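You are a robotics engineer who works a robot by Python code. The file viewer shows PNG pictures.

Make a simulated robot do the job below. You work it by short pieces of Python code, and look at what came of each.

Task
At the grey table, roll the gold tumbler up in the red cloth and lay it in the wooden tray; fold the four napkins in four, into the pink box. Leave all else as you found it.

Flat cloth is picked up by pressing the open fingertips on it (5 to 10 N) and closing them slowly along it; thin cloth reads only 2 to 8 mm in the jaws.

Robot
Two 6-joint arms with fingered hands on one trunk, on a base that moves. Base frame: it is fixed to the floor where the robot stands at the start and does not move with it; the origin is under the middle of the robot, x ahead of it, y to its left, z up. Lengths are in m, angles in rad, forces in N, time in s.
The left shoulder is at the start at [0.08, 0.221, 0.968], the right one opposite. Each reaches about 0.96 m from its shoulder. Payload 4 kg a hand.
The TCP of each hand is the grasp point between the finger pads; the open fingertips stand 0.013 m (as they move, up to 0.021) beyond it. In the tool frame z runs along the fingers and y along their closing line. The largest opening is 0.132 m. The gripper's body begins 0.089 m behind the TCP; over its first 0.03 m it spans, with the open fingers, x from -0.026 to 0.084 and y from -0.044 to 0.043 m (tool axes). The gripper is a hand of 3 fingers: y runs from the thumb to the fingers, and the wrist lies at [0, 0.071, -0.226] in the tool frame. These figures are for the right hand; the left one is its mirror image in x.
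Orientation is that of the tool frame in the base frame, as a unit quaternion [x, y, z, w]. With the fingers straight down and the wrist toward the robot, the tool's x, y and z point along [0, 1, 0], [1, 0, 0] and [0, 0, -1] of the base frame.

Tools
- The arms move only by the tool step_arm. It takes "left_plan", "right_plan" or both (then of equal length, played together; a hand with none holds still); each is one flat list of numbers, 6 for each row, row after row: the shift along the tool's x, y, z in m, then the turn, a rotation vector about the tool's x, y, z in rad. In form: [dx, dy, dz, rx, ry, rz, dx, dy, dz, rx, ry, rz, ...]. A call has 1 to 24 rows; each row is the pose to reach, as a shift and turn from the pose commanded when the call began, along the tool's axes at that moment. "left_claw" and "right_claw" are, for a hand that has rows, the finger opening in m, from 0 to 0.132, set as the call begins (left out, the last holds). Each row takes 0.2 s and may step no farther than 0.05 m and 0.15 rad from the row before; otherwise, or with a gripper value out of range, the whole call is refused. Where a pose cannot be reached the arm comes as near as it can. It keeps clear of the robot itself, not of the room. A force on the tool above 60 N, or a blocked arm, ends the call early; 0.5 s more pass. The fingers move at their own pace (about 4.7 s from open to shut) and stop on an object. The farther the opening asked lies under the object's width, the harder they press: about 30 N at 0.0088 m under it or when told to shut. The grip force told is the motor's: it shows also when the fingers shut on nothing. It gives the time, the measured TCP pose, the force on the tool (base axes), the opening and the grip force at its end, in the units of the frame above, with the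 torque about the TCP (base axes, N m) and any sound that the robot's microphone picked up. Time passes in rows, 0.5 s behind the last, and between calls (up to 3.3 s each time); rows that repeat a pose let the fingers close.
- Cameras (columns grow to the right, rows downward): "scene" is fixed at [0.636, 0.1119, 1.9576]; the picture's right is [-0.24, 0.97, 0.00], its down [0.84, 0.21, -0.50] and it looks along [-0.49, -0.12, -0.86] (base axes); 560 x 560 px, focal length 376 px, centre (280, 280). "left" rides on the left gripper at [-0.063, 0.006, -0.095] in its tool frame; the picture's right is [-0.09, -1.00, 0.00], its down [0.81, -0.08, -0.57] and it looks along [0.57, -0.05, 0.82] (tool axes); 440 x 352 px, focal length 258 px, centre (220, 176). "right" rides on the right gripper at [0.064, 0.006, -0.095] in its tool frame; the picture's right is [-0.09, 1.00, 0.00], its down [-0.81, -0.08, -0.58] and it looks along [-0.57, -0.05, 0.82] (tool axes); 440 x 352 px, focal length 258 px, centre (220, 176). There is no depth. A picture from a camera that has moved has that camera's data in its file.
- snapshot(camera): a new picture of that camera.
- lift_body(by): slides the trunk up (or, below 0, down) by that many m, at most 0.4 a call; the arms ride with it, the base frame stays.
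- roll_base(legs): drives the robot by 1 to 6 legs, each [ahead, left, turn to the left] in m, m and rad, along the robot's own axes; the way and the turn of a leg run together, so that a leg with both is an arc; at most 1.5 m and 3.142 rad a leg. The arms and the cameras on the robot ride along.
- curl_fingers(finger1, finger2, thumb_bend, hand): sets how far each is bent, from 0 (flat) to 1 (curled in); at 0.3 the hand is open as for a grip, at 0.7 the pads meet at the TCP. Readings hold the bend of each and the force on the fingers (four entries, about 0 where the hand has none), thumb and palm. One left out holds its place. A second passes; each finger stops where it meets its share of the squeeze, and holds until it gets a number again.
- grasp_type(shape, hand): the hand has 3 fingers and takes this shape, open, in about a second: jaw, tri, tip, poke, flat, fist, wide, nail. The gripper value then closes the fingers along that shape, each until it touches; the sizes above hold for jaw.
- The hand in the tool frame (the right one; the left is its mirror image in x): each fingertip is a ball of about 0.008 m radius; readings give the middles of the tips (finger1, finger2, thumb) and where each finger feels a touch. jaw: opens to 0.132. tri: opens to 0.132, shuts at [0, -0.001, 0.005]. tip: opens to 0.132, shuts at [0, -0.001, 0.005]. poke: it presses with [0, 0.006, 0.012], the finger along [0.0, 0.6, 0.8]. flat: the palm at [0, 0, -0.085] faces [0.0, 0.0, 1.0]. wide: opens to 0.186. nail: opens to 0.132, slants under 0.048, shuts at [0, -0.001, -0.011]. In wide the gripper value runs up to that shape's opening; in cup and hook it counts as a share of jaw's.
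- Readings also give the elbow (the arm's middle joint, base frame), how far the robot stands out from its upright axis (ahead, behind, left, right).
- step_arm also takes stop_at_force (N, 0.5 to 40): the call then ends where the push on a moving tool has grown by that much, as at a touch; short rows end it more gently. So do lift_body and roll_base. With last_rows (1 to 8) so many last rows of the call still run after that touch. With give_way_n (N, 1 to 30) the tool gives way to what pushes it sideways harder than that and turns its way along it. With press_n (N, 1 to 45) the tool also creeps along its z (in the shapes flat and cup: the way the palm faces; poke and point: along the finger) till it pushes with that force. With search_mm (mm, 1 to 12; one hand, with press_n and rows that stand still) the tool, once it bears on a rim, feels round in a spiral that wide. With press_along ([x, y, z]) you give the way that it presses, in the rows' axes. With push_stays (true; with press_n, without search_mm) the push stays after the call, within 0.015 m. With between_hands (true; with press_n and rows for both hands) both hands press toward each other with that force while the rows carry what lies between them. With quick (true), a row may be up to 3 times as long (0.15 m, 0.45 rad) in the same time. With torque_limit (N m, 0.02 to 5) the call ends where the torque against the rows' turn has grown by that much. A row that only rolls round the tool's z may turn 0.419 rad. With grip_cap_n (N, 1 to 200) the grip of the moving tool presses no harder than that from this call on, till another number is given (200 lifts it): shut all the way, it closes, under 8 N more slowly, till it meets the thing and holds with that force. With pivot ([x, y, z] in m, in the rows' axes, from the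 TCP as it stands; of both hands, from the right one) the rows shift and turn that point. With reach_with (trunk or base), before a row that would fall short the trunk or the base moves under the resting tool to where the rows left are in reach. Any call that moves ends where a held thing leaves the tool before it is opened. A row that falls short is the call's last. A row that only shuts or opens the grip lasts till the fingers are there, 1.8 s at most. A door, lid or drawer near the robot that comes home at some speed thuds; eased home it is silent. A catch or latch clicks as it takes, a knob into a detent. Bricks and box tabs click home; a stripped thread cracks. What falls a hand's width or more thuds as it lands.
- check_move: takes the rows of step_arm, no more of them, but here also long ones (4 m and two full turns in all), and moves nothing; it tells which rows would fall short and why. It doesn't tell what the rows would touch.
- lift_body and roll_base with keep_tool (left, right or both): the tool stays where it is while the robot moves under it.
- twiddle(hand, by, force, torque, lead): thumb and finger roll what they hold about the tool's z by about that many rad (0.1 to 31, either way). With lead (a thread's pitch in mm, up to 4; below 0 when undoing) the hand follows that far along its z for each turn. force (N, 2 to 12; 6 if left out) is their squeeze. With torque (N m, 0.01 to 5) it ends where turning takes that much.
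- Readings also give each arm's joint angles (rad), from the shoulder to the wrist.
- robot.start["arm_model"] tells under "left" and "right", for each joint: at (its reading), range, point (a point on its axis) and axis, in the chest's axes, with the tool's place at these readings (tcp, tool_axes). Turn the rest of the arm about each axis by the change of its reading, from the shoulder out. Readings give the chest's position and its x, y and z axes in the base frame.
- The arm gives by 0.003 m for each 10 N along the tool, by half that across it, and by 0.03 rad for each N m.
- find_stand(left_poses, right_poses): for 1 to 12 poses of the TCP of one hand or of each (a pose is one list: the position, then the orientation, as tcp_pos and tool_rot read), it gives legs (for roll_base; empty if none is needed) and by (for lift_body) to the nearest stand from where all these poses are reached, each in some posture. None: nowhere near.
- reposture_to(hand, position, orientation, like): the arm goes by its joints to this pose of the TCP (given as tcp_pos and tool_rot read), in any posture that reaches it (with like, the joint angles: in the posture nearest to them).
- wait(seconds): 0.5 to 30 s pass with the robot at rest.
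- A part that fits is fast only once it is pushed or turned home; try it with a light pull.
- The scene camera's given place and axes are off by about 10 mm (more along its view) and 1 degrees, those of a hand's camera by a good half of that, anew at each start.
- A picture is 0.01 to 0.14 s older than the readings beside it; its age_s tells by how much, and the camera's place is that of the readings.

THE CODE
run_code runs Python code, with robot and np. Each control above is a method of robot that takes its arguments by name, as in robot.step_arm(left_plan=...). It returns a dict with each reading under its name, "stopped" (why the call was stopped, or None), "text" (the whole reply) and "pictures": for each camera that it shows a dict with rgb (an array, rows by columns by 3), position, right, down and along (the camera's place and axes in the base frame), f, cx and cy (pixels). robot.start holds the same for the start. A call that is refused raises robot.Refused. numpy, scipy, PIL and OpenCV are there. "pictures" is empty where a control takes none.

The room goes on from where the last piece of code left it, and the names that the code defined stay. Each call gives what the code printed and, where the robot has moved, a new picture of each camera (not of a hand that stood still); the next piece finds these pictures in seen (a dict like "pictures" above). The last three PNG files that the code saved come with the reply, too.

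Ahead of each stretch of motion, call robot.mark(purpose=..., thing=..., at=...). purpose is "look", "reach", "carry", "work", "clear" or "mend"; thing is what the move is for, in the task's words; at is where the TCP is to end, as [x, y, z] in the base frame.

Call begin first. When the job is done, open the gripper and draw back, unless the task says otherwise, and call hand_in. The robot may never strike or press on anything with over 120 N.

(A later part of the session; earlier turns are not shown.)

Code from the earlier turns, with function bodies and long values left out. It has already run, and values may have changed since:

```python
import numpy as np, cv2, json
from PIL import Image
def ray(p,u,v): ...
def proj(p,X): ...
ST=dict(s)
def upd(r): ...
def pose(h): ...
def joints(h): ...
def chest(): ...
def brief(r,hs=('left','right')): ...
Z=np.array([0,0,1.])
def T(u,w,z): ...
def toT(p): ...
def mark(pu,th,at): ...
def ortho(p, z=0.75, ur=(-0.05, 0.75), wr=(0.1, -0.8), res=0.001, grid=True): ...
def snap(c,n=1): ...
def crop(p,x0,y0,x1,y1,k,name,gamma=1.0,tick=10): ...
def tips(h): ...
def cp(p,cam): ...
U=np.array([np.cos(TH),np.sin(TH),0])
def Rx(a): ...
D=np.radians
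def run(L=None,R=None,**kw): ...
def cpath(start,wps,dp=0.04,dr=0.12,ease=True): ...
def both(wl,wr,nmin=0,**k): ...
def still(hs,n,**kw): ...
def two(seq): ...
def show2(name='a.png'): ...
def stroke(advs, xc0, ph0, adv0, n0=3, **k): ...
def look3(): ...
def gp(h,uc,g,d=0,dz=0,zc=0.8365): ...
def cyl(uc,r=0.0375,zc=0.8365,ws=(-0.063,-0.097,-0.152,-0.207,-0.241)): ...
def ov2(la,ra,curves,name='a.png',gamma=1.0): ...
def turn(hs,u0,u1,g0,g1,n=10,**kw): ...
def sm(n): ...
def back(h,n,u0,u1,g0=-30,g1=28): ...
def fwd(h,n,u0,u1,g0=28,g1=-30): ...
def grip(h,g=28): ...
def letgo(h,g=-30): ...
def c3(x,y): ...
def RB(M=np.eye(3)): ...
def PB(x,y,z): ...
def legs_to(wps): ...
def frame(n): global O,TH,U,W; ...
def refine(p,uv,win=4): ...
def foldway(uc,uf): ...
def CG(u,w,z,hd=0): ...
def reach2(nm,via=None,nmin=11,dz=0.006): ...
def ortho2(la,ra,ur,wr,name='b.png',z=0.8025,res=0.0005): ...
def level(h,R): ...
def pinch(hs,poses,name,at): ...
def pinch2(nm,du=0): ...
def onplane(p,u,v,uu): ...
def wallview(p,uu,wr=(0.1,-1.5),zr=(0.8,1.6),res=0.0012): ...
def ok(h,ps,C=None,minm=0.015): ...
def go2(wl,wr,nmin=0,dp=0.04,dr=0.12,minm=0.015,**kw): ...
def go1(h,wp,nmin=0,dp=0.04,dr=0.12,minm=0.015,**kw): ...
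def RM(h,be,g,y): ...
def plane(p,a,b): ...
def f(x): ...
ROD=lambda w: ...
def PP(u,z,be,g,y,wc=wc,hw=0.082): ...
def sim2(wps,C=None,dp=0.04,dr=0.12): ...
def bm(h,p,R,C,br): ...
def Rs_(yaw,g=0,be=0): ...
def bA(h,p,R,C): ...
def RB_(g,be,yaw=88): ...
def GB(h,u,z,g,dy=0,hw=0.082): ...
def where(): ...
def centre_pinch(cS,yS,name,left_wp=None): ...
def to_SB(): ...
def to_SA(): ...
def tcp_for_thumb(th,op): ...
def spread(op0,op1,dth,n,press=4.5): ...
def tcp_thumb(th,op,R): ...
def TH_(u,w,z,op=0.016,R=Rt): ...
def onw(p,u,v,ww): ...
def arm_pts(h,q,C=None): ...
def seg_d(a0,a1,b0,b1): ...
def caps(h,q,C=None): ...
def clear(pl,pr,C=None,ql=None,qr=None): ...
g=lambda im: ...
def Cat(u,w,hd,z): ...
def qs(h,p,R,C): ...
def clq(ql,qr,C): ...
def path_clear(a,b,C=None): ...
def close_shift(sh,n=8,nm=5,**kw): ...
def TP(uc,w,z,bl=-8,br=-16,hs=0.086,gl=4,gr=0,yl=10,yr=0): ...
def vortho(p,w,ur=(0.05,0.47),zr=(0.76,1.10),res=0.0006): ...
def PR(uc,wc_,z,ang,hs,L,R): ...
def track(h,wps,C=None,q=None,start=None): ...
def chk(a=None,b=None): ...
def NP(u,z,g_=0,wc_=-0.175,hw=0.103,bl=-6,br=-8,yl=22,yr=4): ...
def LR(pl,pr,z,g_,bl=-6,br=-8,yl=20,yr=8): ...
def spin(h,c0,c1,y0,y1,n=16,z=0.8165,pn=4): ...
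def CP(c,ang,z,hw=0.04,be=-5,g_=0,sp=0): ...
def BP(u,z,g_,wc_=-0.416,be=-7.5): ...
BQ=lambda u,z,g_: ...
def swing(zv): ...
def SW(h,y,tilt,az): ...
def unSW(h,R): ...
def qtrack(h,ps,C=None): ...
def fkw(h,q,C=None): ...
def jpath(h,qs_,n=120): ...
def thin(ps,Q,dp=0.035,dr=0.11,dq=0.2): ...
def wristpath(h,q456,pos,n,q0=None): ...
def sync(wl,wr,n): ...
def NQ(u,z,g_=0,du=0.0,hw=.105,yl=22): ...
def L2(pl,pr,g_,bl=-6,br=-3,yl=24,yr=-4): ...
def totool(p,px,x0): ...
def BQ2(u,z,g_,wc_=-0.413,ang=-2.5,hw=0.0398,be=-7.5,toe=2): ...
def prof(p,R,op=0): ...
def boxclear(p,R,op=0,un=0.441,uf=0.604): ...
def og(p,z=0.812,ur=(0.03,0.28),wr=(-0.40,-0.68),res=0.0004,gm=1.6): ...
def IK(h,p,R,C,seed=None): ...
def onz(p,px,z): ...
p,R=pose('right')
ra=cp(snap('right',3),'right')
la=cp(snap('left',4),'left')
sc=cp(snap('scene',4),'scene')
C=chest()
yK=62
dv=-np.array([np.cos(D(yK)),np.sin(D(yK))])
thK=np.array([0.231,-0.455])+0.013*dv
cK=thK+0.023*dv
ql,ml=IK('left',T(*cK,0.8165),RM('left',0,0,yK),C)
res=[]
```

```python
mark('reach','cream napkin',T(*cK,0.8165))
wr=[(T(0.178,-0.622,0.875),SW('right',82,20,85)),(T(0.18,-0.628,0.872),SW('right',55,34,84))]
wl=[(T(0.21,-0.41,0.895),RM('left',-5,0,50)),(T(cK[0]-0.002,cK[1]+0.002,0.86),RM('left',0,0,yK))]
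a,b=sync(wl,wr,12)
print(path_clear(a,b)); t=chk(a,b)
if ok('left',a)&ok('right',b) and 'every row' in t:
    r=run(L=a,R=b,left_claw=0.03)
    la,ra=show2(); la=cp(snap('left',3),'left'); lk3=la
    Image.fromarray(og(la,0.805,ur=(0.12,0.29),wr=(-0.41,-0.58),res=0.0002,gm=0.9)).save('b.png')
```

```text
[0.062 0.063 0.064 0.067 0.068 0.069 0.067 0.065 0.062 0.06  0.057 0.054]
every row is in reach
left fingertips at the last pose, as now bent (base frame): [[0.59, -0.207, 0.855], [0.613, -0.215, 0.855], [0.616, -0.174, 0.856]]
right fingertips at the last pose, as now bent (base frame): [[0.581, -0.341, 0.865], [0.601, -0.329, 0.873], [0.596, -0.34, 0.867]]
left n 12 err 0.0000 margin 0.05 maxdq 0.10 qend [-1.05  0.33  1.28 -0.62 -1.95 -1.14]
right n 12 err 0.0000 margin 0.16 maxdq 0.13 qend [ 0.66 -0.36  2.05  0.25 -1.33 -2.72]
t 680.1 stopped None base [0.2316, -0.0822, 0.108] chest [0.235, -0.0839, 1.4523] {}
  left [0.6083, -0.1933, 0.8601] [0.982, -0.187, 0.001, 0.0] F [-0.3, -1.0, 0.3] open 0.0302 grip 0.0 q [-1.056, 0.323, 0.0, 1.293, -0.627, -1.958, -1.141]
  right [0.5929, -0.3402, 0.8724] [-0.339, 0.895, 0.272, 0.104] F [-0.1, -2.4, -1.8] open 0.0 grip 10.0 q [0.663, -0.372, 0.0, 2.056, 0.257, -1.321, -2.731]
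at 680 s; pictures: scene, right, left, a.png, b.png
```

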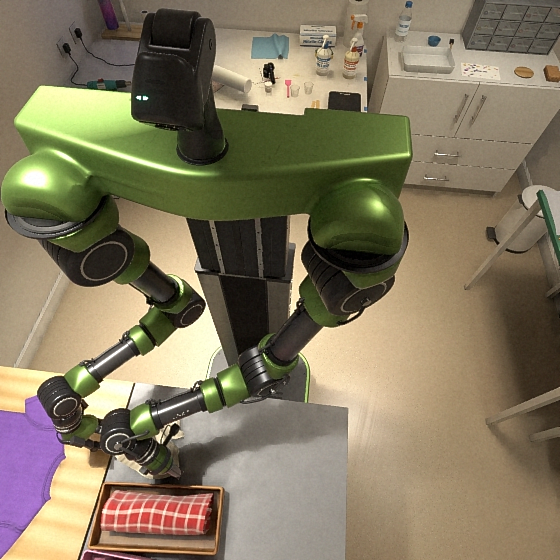

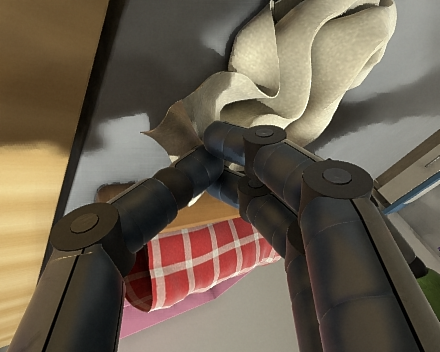

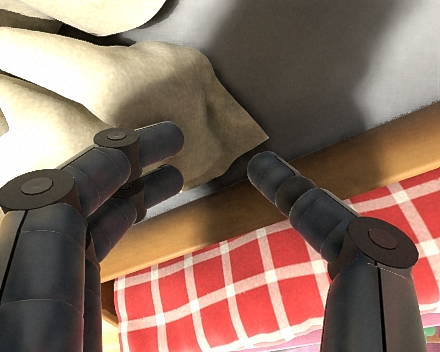

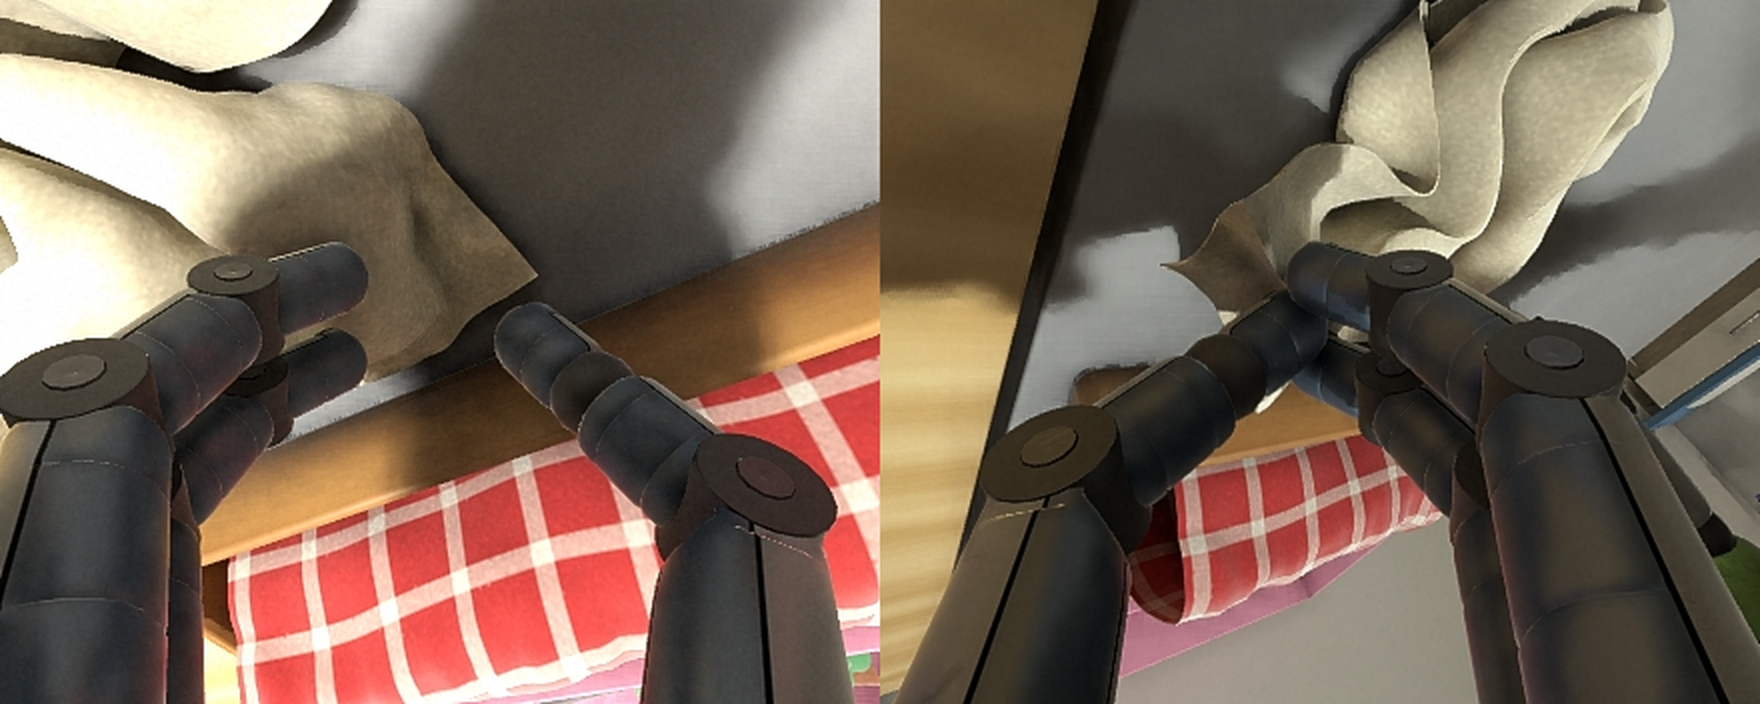

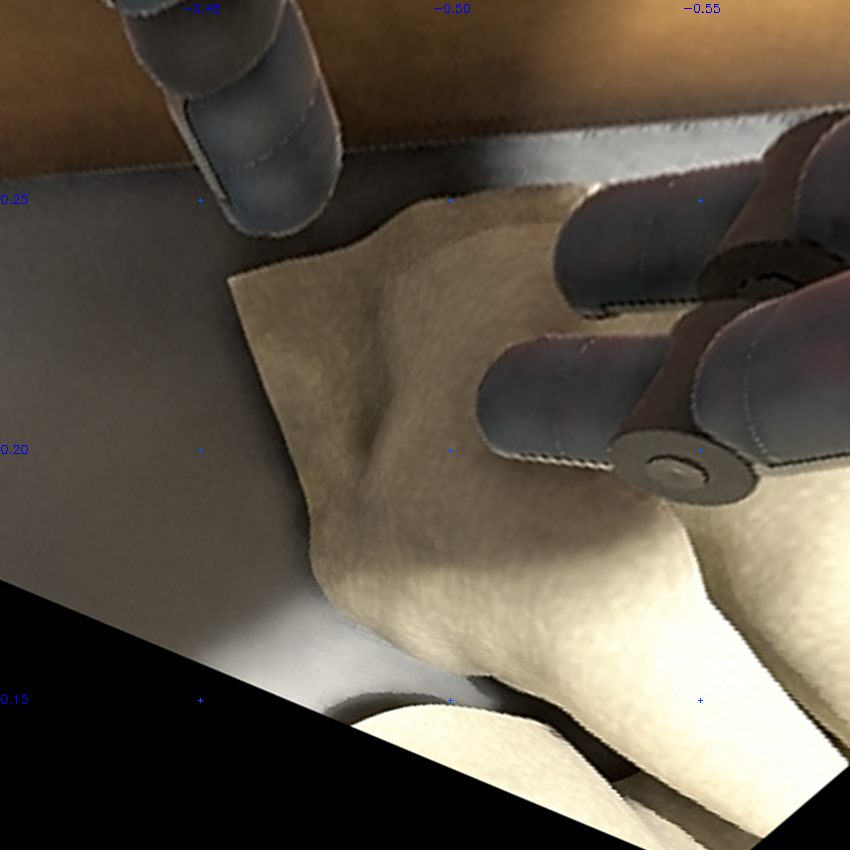

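```python
Rk=level('left',RM('left',0,0,yK))@Rx(0.01)
cK=np.array([0.2135,-0.488])
a=cpath(pose('left'),[(T(*cK,0.836),Rk),(T(*cK,0.8175),Rk)],dp=0.013)
print(path_clear(a,[pose('right')]*len(a))); t=chk(a)
if ok('left',a) and 'every row' in t:
    r=run(L=a)
    r=still(['left'],4,press_n=8); print(toT(tips('left')).round(4).tolist(),ST['left_finger forces'],ST['left_wrist_torque'])
    la=cp(snap('left',3),'left'); crop(la,110,60,330,260,5,'a.png',gamma=0.7)
```

```text
[0.052 0.051 0.051 0.052]
every row is in reach
left fingertips at the last pose, as now bent (base frame): [[0.591, -0.214, 0.813], [0.613, -0.222, 0.813], [0.619, -0.174, 0.813]]
left n 4 err 0.0000 margin 0.09 maxdq 0.05 qend [-1.05  0.35  1.13 -0.58 -1.83 -1.06]
t 681.5 stopped None base [0.2316, -0.0822, 0.108] chest [0.2351, -0.084, 1.4523] {}
  left [0.6108, -0.1971, 0.8173] [0.982, -0.186, -0.001, 0.008] F [0.2, -1.2, 0.6] open 0.0302 grip 0.0 q [-1.051, 0.349, 0.0, 1.133, -0.588, -1.838, -1.061]
t 682.8 stopped None base [0.2316, -0.0822, 0.108] chest [0.2343, -0.0837, 1.4524] {}
  left [0.6109, -0.1973, 0.8145] [0.982, -0.186, 0.001, 0.005] F [-0.2, 0.4, 9.9] open 0.0311 grip 0.1 q [-1.052, 0.356, 0.0, 1.114, -0.59, -1.829, -1.052]
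[[0.1929, -0.5029, 0.8096], [0.2138, -0.5155, 0.8095], [0.2253, -0.467, 0.8105]] [0.0, 0.1, 0.0, 0.0, 0.0, 0.0] [0.23, 0.06, 0.05]
at 683 s; pictures: scene, left, a.png
```

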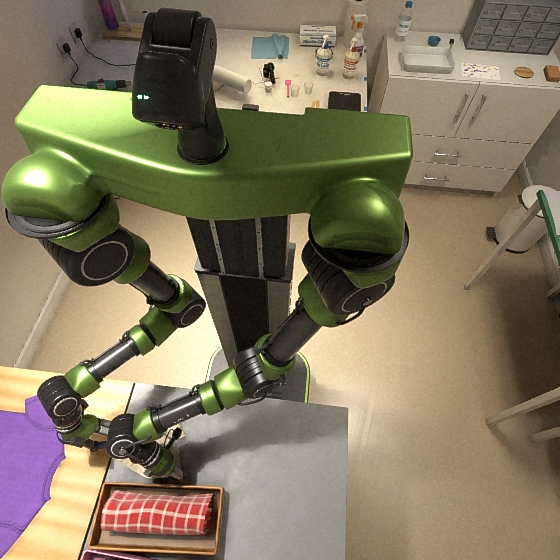

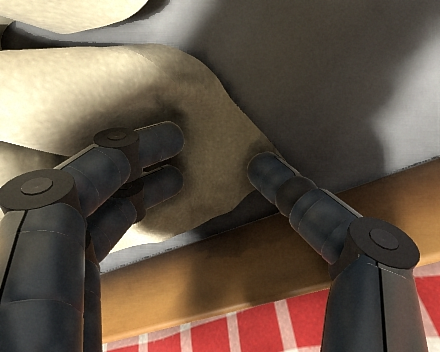

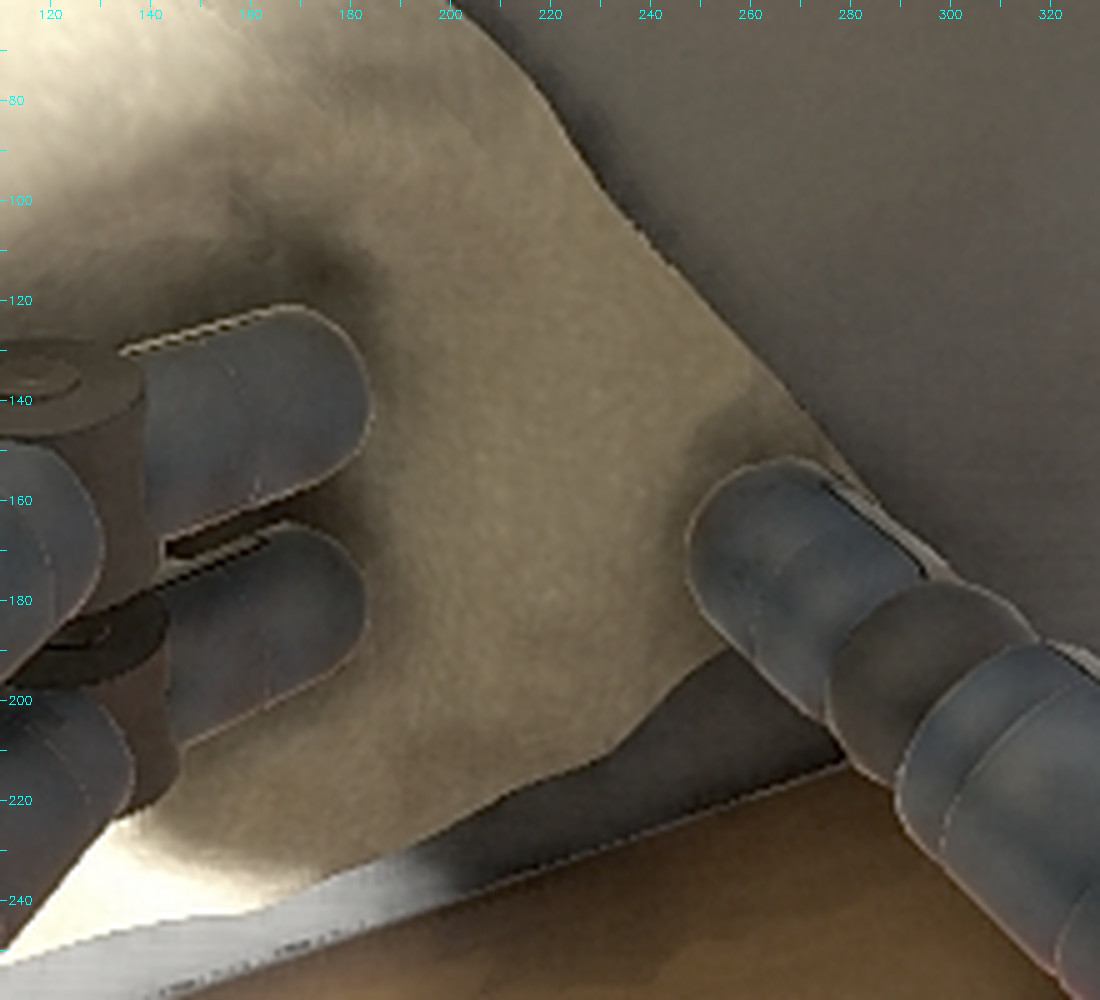

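```python
mark('work','cream napkin',pose('left')[0])
r=still(['left'],8,press_n=8,left_claw=0.0,grip_cap_n=10)
print(toT(tips('left')).round(4).tolist())
la=cp(snap('left',3),'left'); crop(la,110,60,330,260,5,'a.png',gamma=0.7)
```

```text
t 686.3 stopped None base [0.2316, -0.0822, 0.108] chest [0.2345, -0.0839, 1.4523] {}
  left [0.6108, -0.1982, 0.8153] [0.983, -0.186, -0.001, 0.01] F [0.6, -1.2, 6.6] open 0.0 grip 9.8 q [-1.049, 0.353, 0.0, 1.122, -0.581, -1.829, -1.056]
[[0.2006, -0.4876, 0.809], [0.2223, -0.4998, 0.8089], [0.2169, -0.484, 0.8118]]
at 686 s; pictures: scene, left, a.png
```

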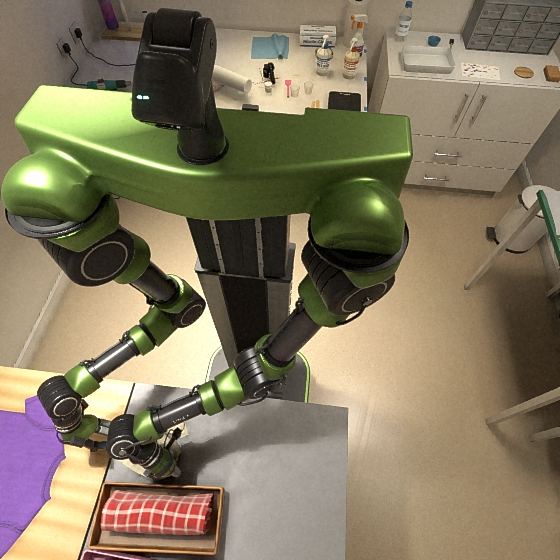

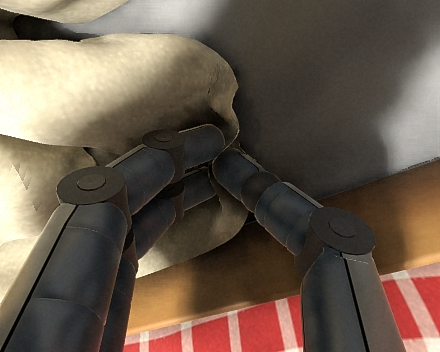

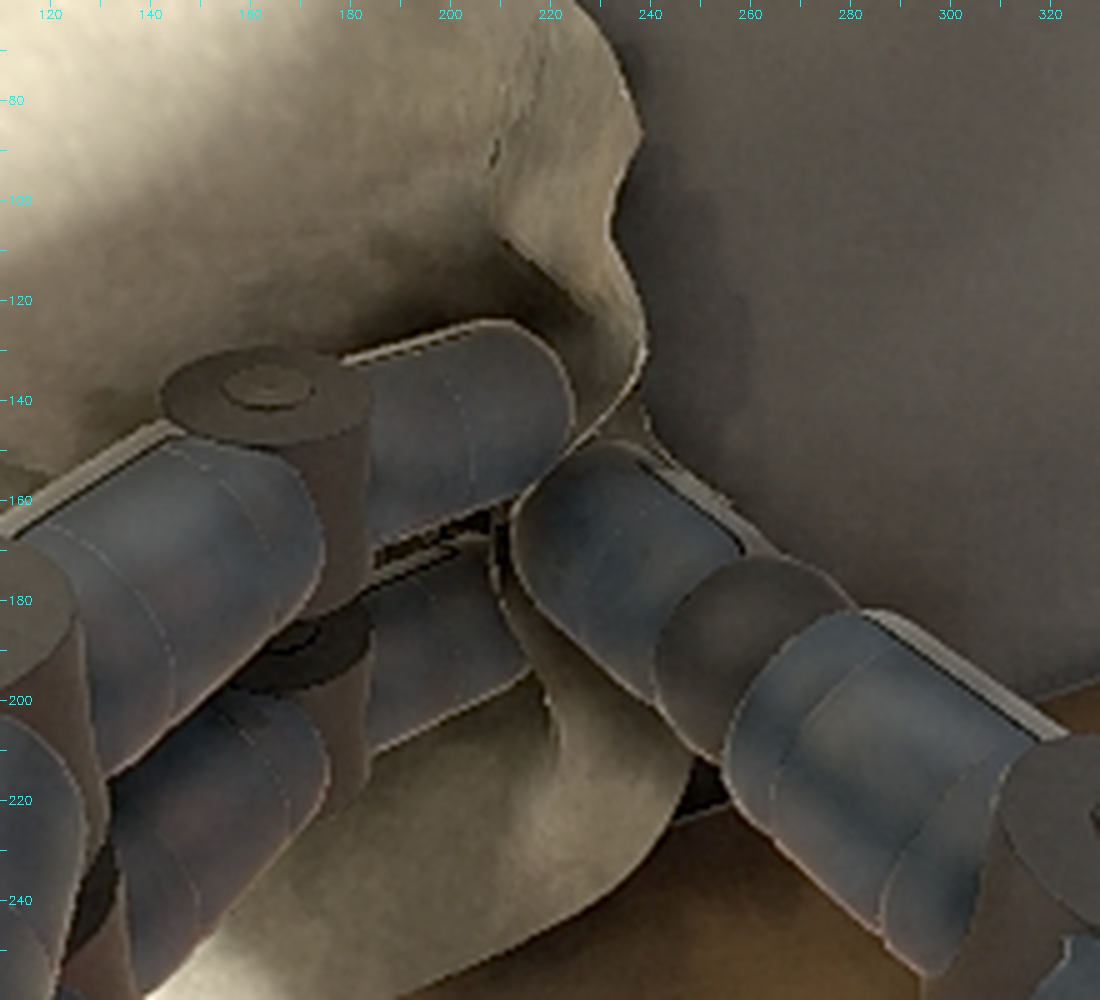

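```python
mark('carry','cream napkin',T(0.26,-0.175,1.065))
r=upd(robot.lift_body(by=0.10)); brief(r); where()
la,ra=show2(); sc=cp(snap('scene',3),'scene')
wl=[(T(0.195,-0.46,0.995),RM('left',-3,6,45)),(T(0.19,-0.39,1.06),RM('left',-6,8,25)),(T(0.21,-0.23,1.07),RM('left',-6,4,20)),(T(0.26,-0.083,1.065),RM('left',-6,0,23))]
wr=[(T(0.175,-0.622,1.015),SW('right',50,22,75)),(T(0.18,-0.567,1.06),RM('right',-10,4,35)),(T(0.21,-0.412,1.07),RM('right',-8,2,15)),(T(0.26,-0.267,1.065),RM('right',-8,0,5))]
a,b=sync(wl,wr,22)
print(np.array([np.linalg.norm(x[0]-y[0]) for x,y in zip(a,b)]).round(3)); print(path_clear(a,b)); ok('left',a); ok('right',b); t=chk(a,b)
```

```text
t 687.9 stopped None base [0.2316, -0.0822, 0.108] chest [0.2348, -0.084, 1.5523] {}
  left [0.6108, -0.1971, 0.9111] [0.983, -0.186, -0.003, 0.009] F [-0.3, -1.3, -0.3] open 0.0 grip 10.3 q [-1.047, 0.354, 0.0, 1.107, -0.579, -1.82, -1.052]
  right [0.5929, -0.3399, 0.9709] [-0.338, 0.894, 0.274, 0.102] F [-0.1, -2.7, -2.0] open 0.0 grip 9.8 q [0.663, -0.368, 0.0, 2.049, 0.257, -1.321, -2.73]
stand [-0.1498 -0.331 ] -0.38 chest z 1.552 [[0.2138, -0.4886, 0.9111], [0.1797, -0.6284, 0.9709]]
[0.154 0.154 0.156 0.159 0.163 0.167 0.17  0.172 0.174 0.175 0.178 0.18  0.181 0.181 0.181 0.182 0.183 0.183 0.184 0.184 0.184 0.184]
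[0.045 0.04  0.035 0.031 0.026 0.026 0.027 0.027 0.027 0.027 0.031 0.041 0.05  0.058 0.066 0.074 0.078 0.082 0.085 0.089 0.092 0.093]
left n 22 err 0.0000 margin 0.10 maxdq 0.14 qend [ 0.1  -0.29  2.29 -0.12 -1.3  -2.8 ]
right n 22 err 0.0000 margin 0.12 maxdq 0.13 qend [-0.8   0.01  2.   -0.45 -1.45 -2.28]
right hand would fall short: row 5, 6, 7, 8, 9, 10, 11, 12, 13, 14, 15, 16, 17, 18, 19, 20, 21, 22 (row 5: the arm would meet the robot's body; short by 0.009 m and 0.052 rad; the last pose is in reach with the trunk moved by -0.15 m; with reach_with the robot looks for a place from which the rows are in reach)
left fingertips at the last pose, as now bent (base frame): [[0.599, 0.219, 1.059], [0.611, 0.198, 1.061], [0.616, 0.215, 1.062]]
right fingertips at the last pose, as now bent (base frame): [[0.627, 0.017, 1.06], [0.629, 0.041, 1.063], [0.635, 0.029, 1.062]]
at 688 s; pictures: scene, right, left, a.png
```

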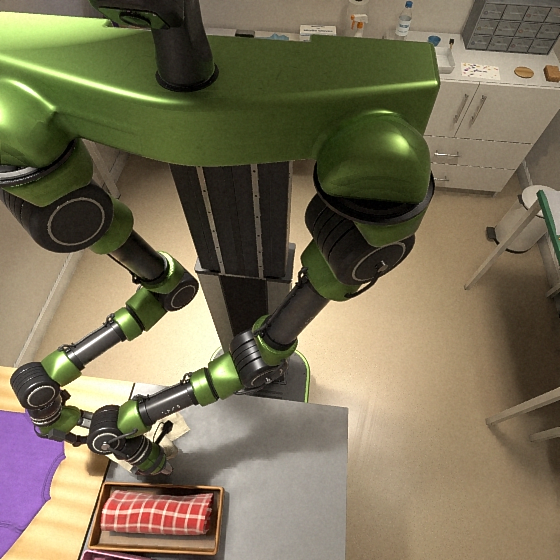

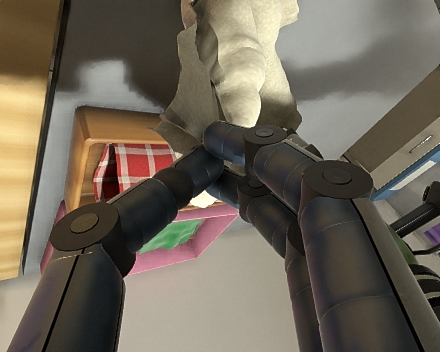

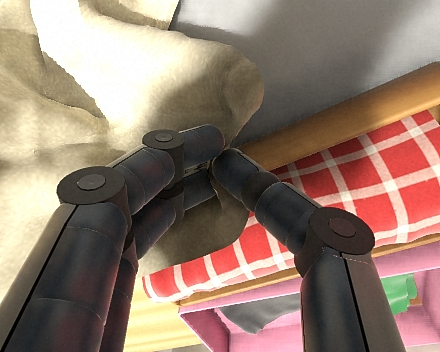

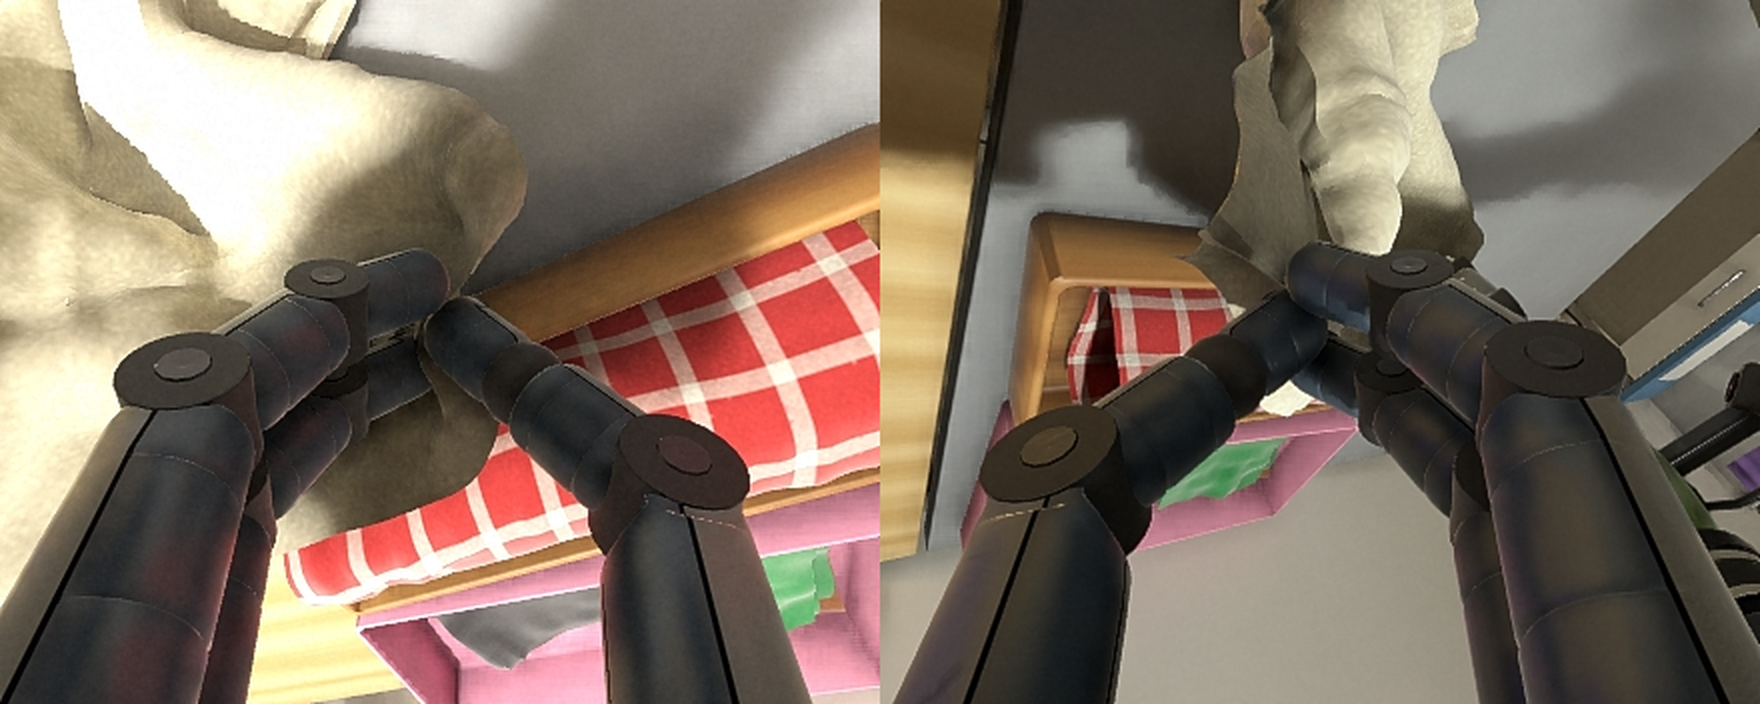

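```python
wl=[(T(0.222,-0.46,0.995),RM('left',-3,6,45)),(T(0.228,-0.385,1.065),RM('left',-6,6,25)),(T(0.235,-0.23,1.075),RM('left',-6,2,20)),(T(0.26,-0.083,1.065),RM('left',-6,0,23))]
wr=[(T(0.208,-0.622,1.015),SW('right',50,22,90)),(T(0.225,-0.562,1.065),RM('right',-10,-3,32)),(T(0.235,-0.412,1.075),RM('right',-8,-2,14)),(T(0.26,-0.267,1.065),RM('right',-8,0,5))]
a,b=sync(wl,wr,22)
print(np.array([np.linalg.norm(x[0]-y[0]) for x,y in zip(a,b)]).round(3)); print(path_clear(a,b)); t=chk(a,b)
if ok('left',a)&ok('right',b) and 'every row' in t:
    r=run(L=a,R=b)
    la,ra=show2(); sc=cp(snap('scene',4),'scene'); crop(sc,200,420,360,560,6,'b.png',gamma=1.0)
```

```text
[0.154 0.154 0.156 0.159 0.162 0.166 0.169 0.171 0.173 0.175 0.178 0.18  0.181 0.181 0.182 0.182 0.183 0.183 0.183 0.184 0.184 0.184]
[0.045 0.04  0.034 0.027 0.023 0.024 0.03  0.037 0.045 0.049 0.054 0.061 0.067 0.072 0.077 0.082 0.085 0.087 0.089 0.09  0.092 0.093]
every row is in reach
left fingertips at the last pose, as now bent (base frame): [[0.599, 0.219, 1.059], [0.611, 0.198, 1.061], [0.616, 0.215, 1.062]]
right fingertips at the last pose, as now bent (base frame): [[0.627, 0.017, 1.06], [0.629, 0.041, 1.063], [0.635, 0.029, 1.062]]
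left n 22 err 0.0000 margin 0.14 maxdq 0.12 qend [ 0.1  -0.29  2.29 -0.12 -1.3  -2.8 ]
right n 22 err 0.0000 margin 0.20 maxdq 0.12 qend [-0.8   0.01  2.   -0.45 -1.45 -2.28]
t 694.2 stopped None base [0.2316, -0.0822, 0.108] chest [0.2349, -0.0817, 1.5522] {}
  left [0.6095, 0.2126, 1.0657] [0.863, -0.503, 0.047, 0.024] F [0.0, -2.3, 0.7] open 0.0 grip 10.1 q [0.094, -0.304, 0.0, 2.302, -0.126, -1.299, -2.805]
  right [0.6304, 0.0288, 1.0665] [0.715, -0.695, -0.051, -0.05] F [0.5, 0.8, -0.7] open 0.0 grip 10.1 q [-0.801, 0.0, 0.0, 2.018, -0.447, -1.452, -2.281]
at 695 s; pictures: scene, right, left, a.png, b.png
```

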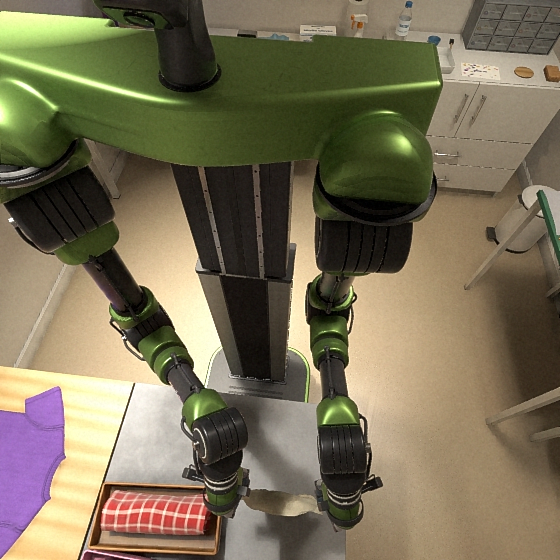

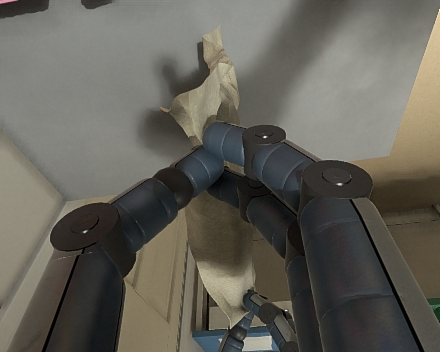

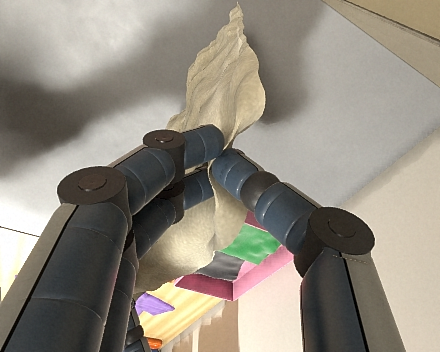

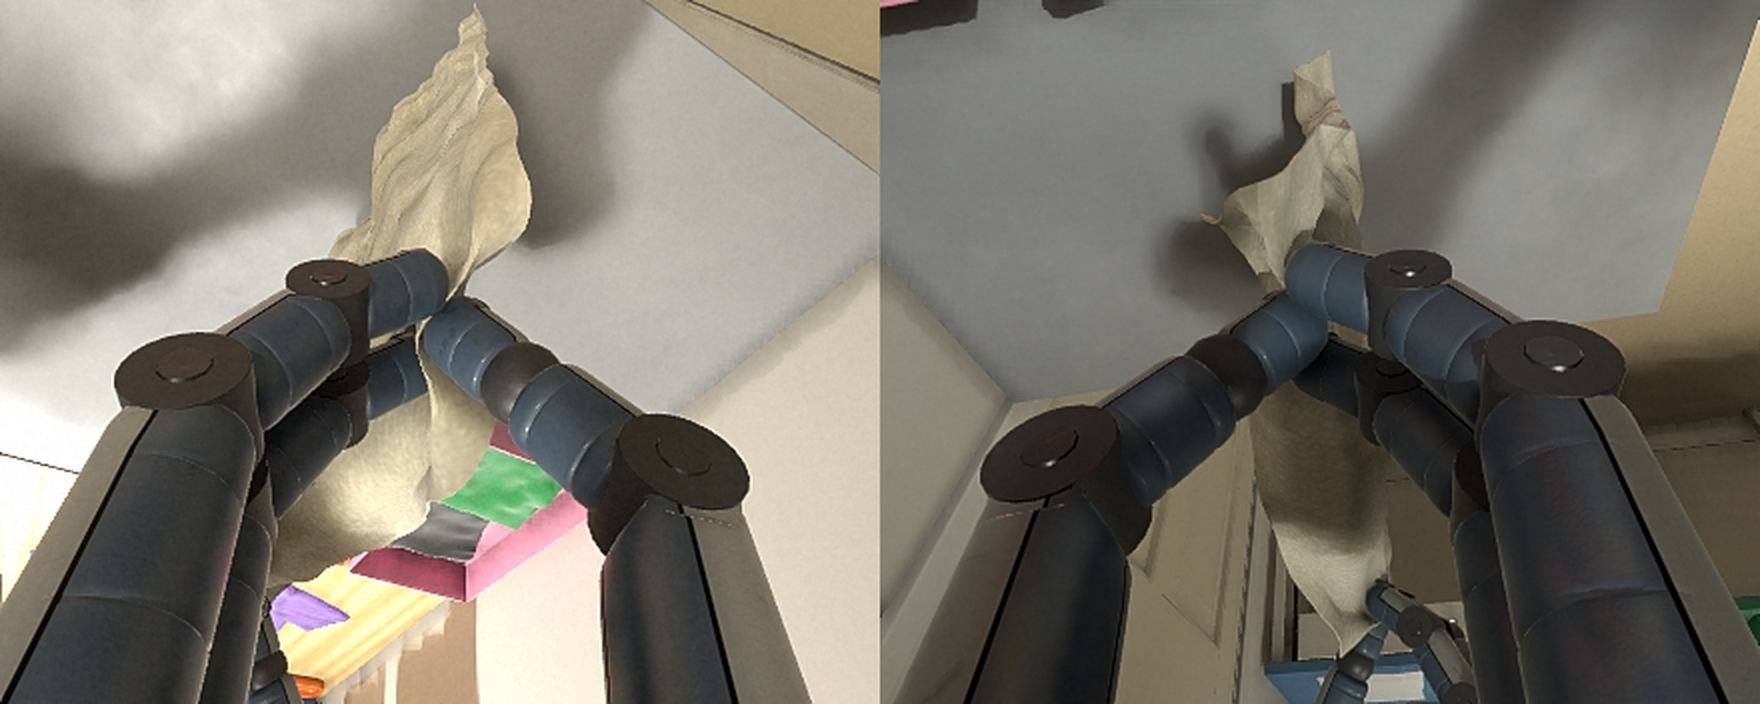

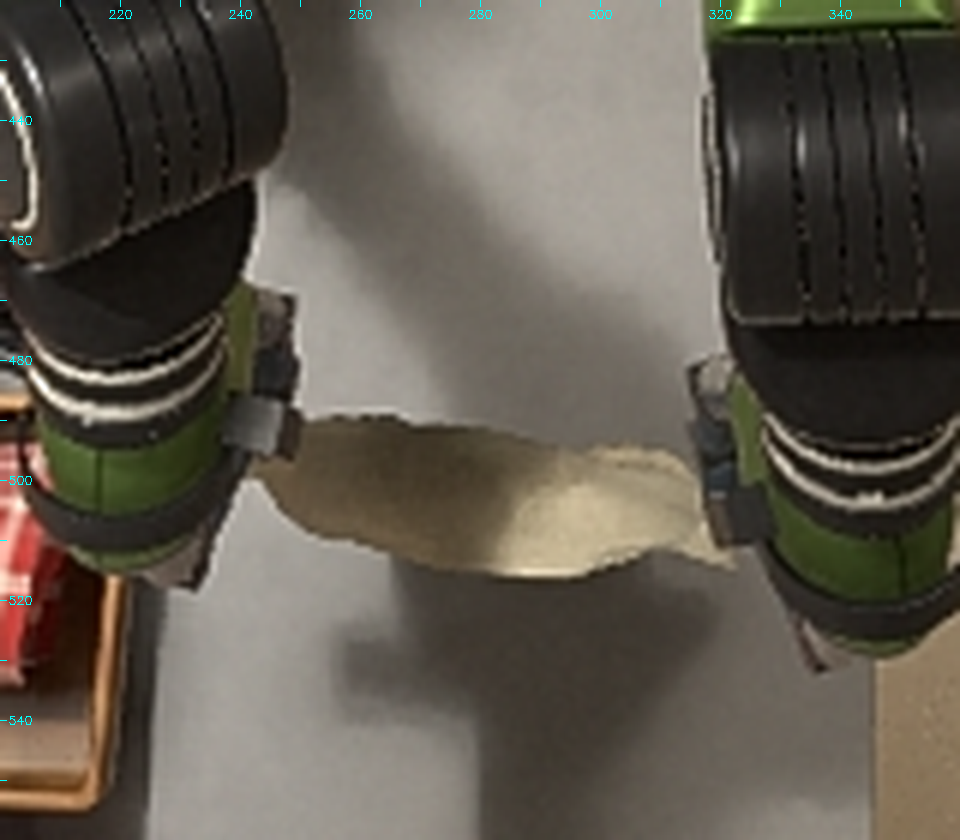

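```python
la=cp(snap('left',3),'left'); ra=cp(snap('right',3),'right')
for px in [(252,508),(268,512),(288,516),(305,513),(321,514)]:
    o,d=ray(sc,*px); print(px,[(toT(o+d*(z-o[2])/d[2]).round(3).tolist(),proj(ra,o+d*(z-o[2])/d[2])[0].round(0).tolist(),proj(la,o+d*(z-o[2])/d[2])[0].round(0).tolist()) for z in [1.06,1.04,1.02]])
for p,px,nm in [(ra,(224,26),'R'),(la,(238,2),'L')]:
    o,d=ray(p,*px); print(nm,[toT(o+d*(z-o[2])/d[2]).round(3).tolist() for z in [0.85,0.835,0.82]])
crop(ra,140,170,320,352,5,'a.png',gamma=0.7); crop(la,110,140,300,330,5,'b.png',gamma=1.0)
```

```text
(252, 508) [([0.286, -0.233, 1.06], [180.0, 210.0], [159.0, 301.0]), ([0.286, -0.234, 1.04], [183.0, 183.0], [163.0, 279.0]), ([0.286, -0.235, 1.02], [185.0, 161.0], [166.0, 259.0])]
(268, 512) [([0.289, -0.199, 1.06], [190.0, 243.0], [177.0, 286.0]), ([0.29, -0.2, 1.04], [192.0, 218.0], [181.0, 262.0]), ([0.29, -0.2, 1.02], [193.0, 196.0], [184.0, 242.0])]
(288, 516) [([0.292, -0.158, 1.06], [202.0, 273.0], [203.0, 262.0]), ([0.292, -0.157, 1.04], [202.0, 249.0], [206.0, 237.0]), ([0.292, -0.157, 1.02], [203.0, 229.0], [207.0, 215.0])]
(305, 513) [([0.282, -0.124, 1.06], [221.0, 290.0], [214.0, 231.0]), ([0.282, -0.122, 1.04], [221.0, 268.0], [216.0, 205.0]), ([0.282, -0.121, 1.02], [221.0, 249.0], [218.0, 182.0])]
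(321, 514) [([0.28, -0.091, 1.06], [230.0, 304.0], [240.0, 197.0]), ([0.28, -0.089, 1.04], [229.0, 284.0], [240.0, 169.0]), ([0.28, -0.087, 1.02], [229.0, 266.0], [241.0, 146.0])]
R [[0.251, -0.269, 0.85], [0.251, -0.265, 0.835], [0.251, -0.262, 0.82]]
L [[0.259, -0.04, 0.85], [0.261, -0.042, 0.835], [0.262, -0.043, 0.82]]
at 695 s; pictures: a.png, b.png
```

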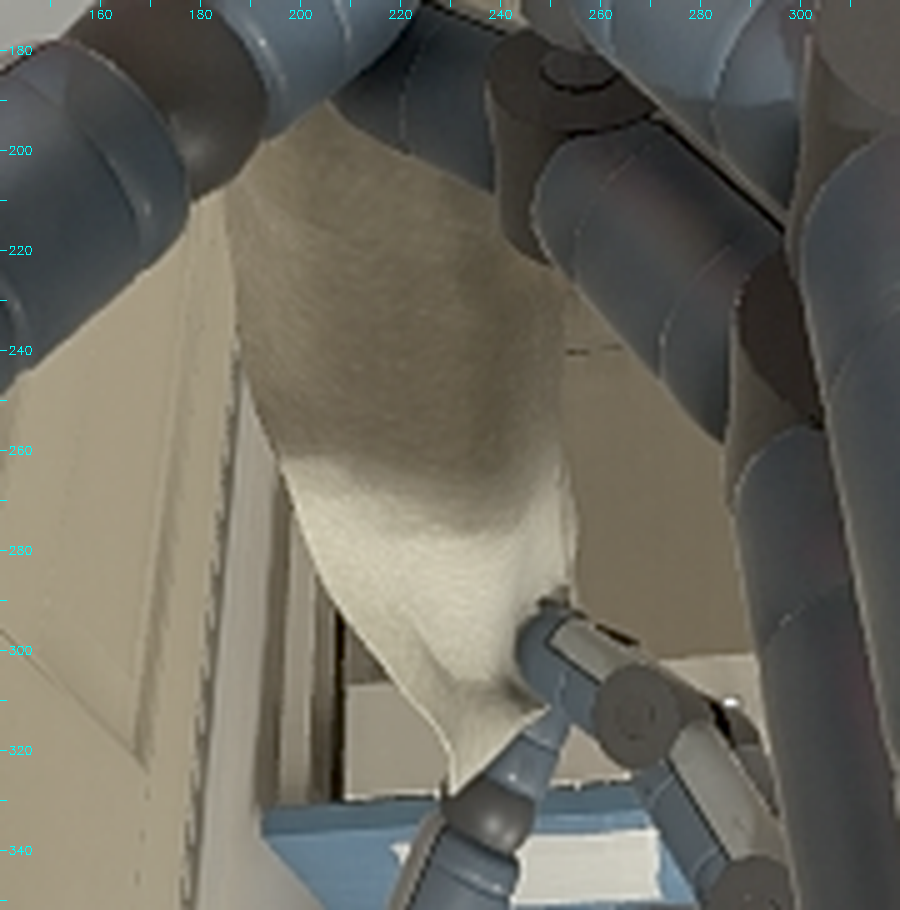

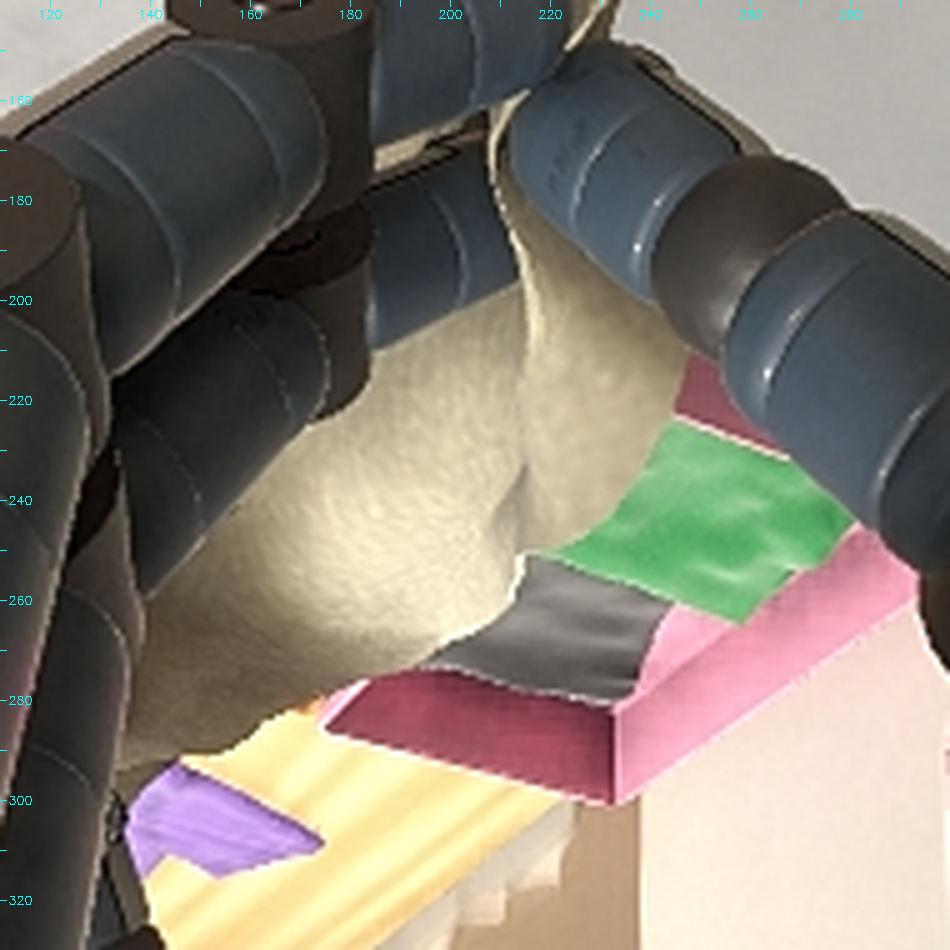

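```python
mark('work','cream napkin',T(0.35,-0.17,0.922))
def NC(u,z,g_=0,du=0.0,yl=23):
    P=NP(u,z,g_,wc_=-0.178,hw=0.0912,yl=yl); P['right']=(P['right'][0]+du*U,P['right'][1]); return P
W_=[NC(0.222,1.052,0,0.004,24),NC(0.208,1.032,0,0.006,24),NC(0.228,1.005,0,0.006),NC(0.285,0.962,-2,0.003),NC(0.35,0.922,-2)]
a,b=both([w['left'] for w in W_],[w['right'] for w in W_],dp=0.018)
t=chk(a,b)
if ok('left',a)&ok('right',b) and 'every row' in t:
    r=run(L=a,R=b)
    la,ra=show2(); sc=cp(snap('scene',4),'scene')
    Image.fromarray(np.hstack([ortho(p,0.802,ur=(0.1,0.45),wr=(0.02,-0.35),res=0.0007) for p in (la,sc,ra)])).save('b.png')
```

```text
every row is in reach
left fingertips at the last pose, as now bent (base frame): [[0.689, 0.224, 0.915], [0.701, 0.203, 0.917], [0.706, 0.219, 0.918]]
right fingertips at the last pose, as now bent (base frame): [[0.718, 0.024, 0.915], [0.72, 0.048, 0.919], [0.726, 0.037, 0.918]]
left n 15 err 0.0000 margin 0.21 maxdq 0.06 qend [ 0.06 -0.08  1.68 -0.16 -0.95 -2.71]
right n 15 err 0.0000 margin 0.52 maxdq 0.06 qend [-0.63  0.16  1.41 -0.38 -0.99 -2.28]
t 698.5 stopped None base [0.2316, -0.0822, 0.108] chest [0.2357, -0.0815, 1.5522] {}
  left [0.6997, 0.217, 0.9222] [0.863, -0.502, 0.036, 0.044] F [-0.5, -1.2, 0.8] open 0.0 grip 10.3 q [0.063, -0.084, 0.0, 1.691, -0.159, -0.956, -2.712]
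  right [0.7211, 0.0354, 0.9218] [0.72, -0.691, -0.059, -0.035] F [0.3, -0.5, -0.6] open 0.0 grip 9.9 q [-0.634, 0.148, 0.0, 1.421, -0.391, -0.997, -2.272]
at 698 s; pictures: scene, right, left, a.png, b.png
```

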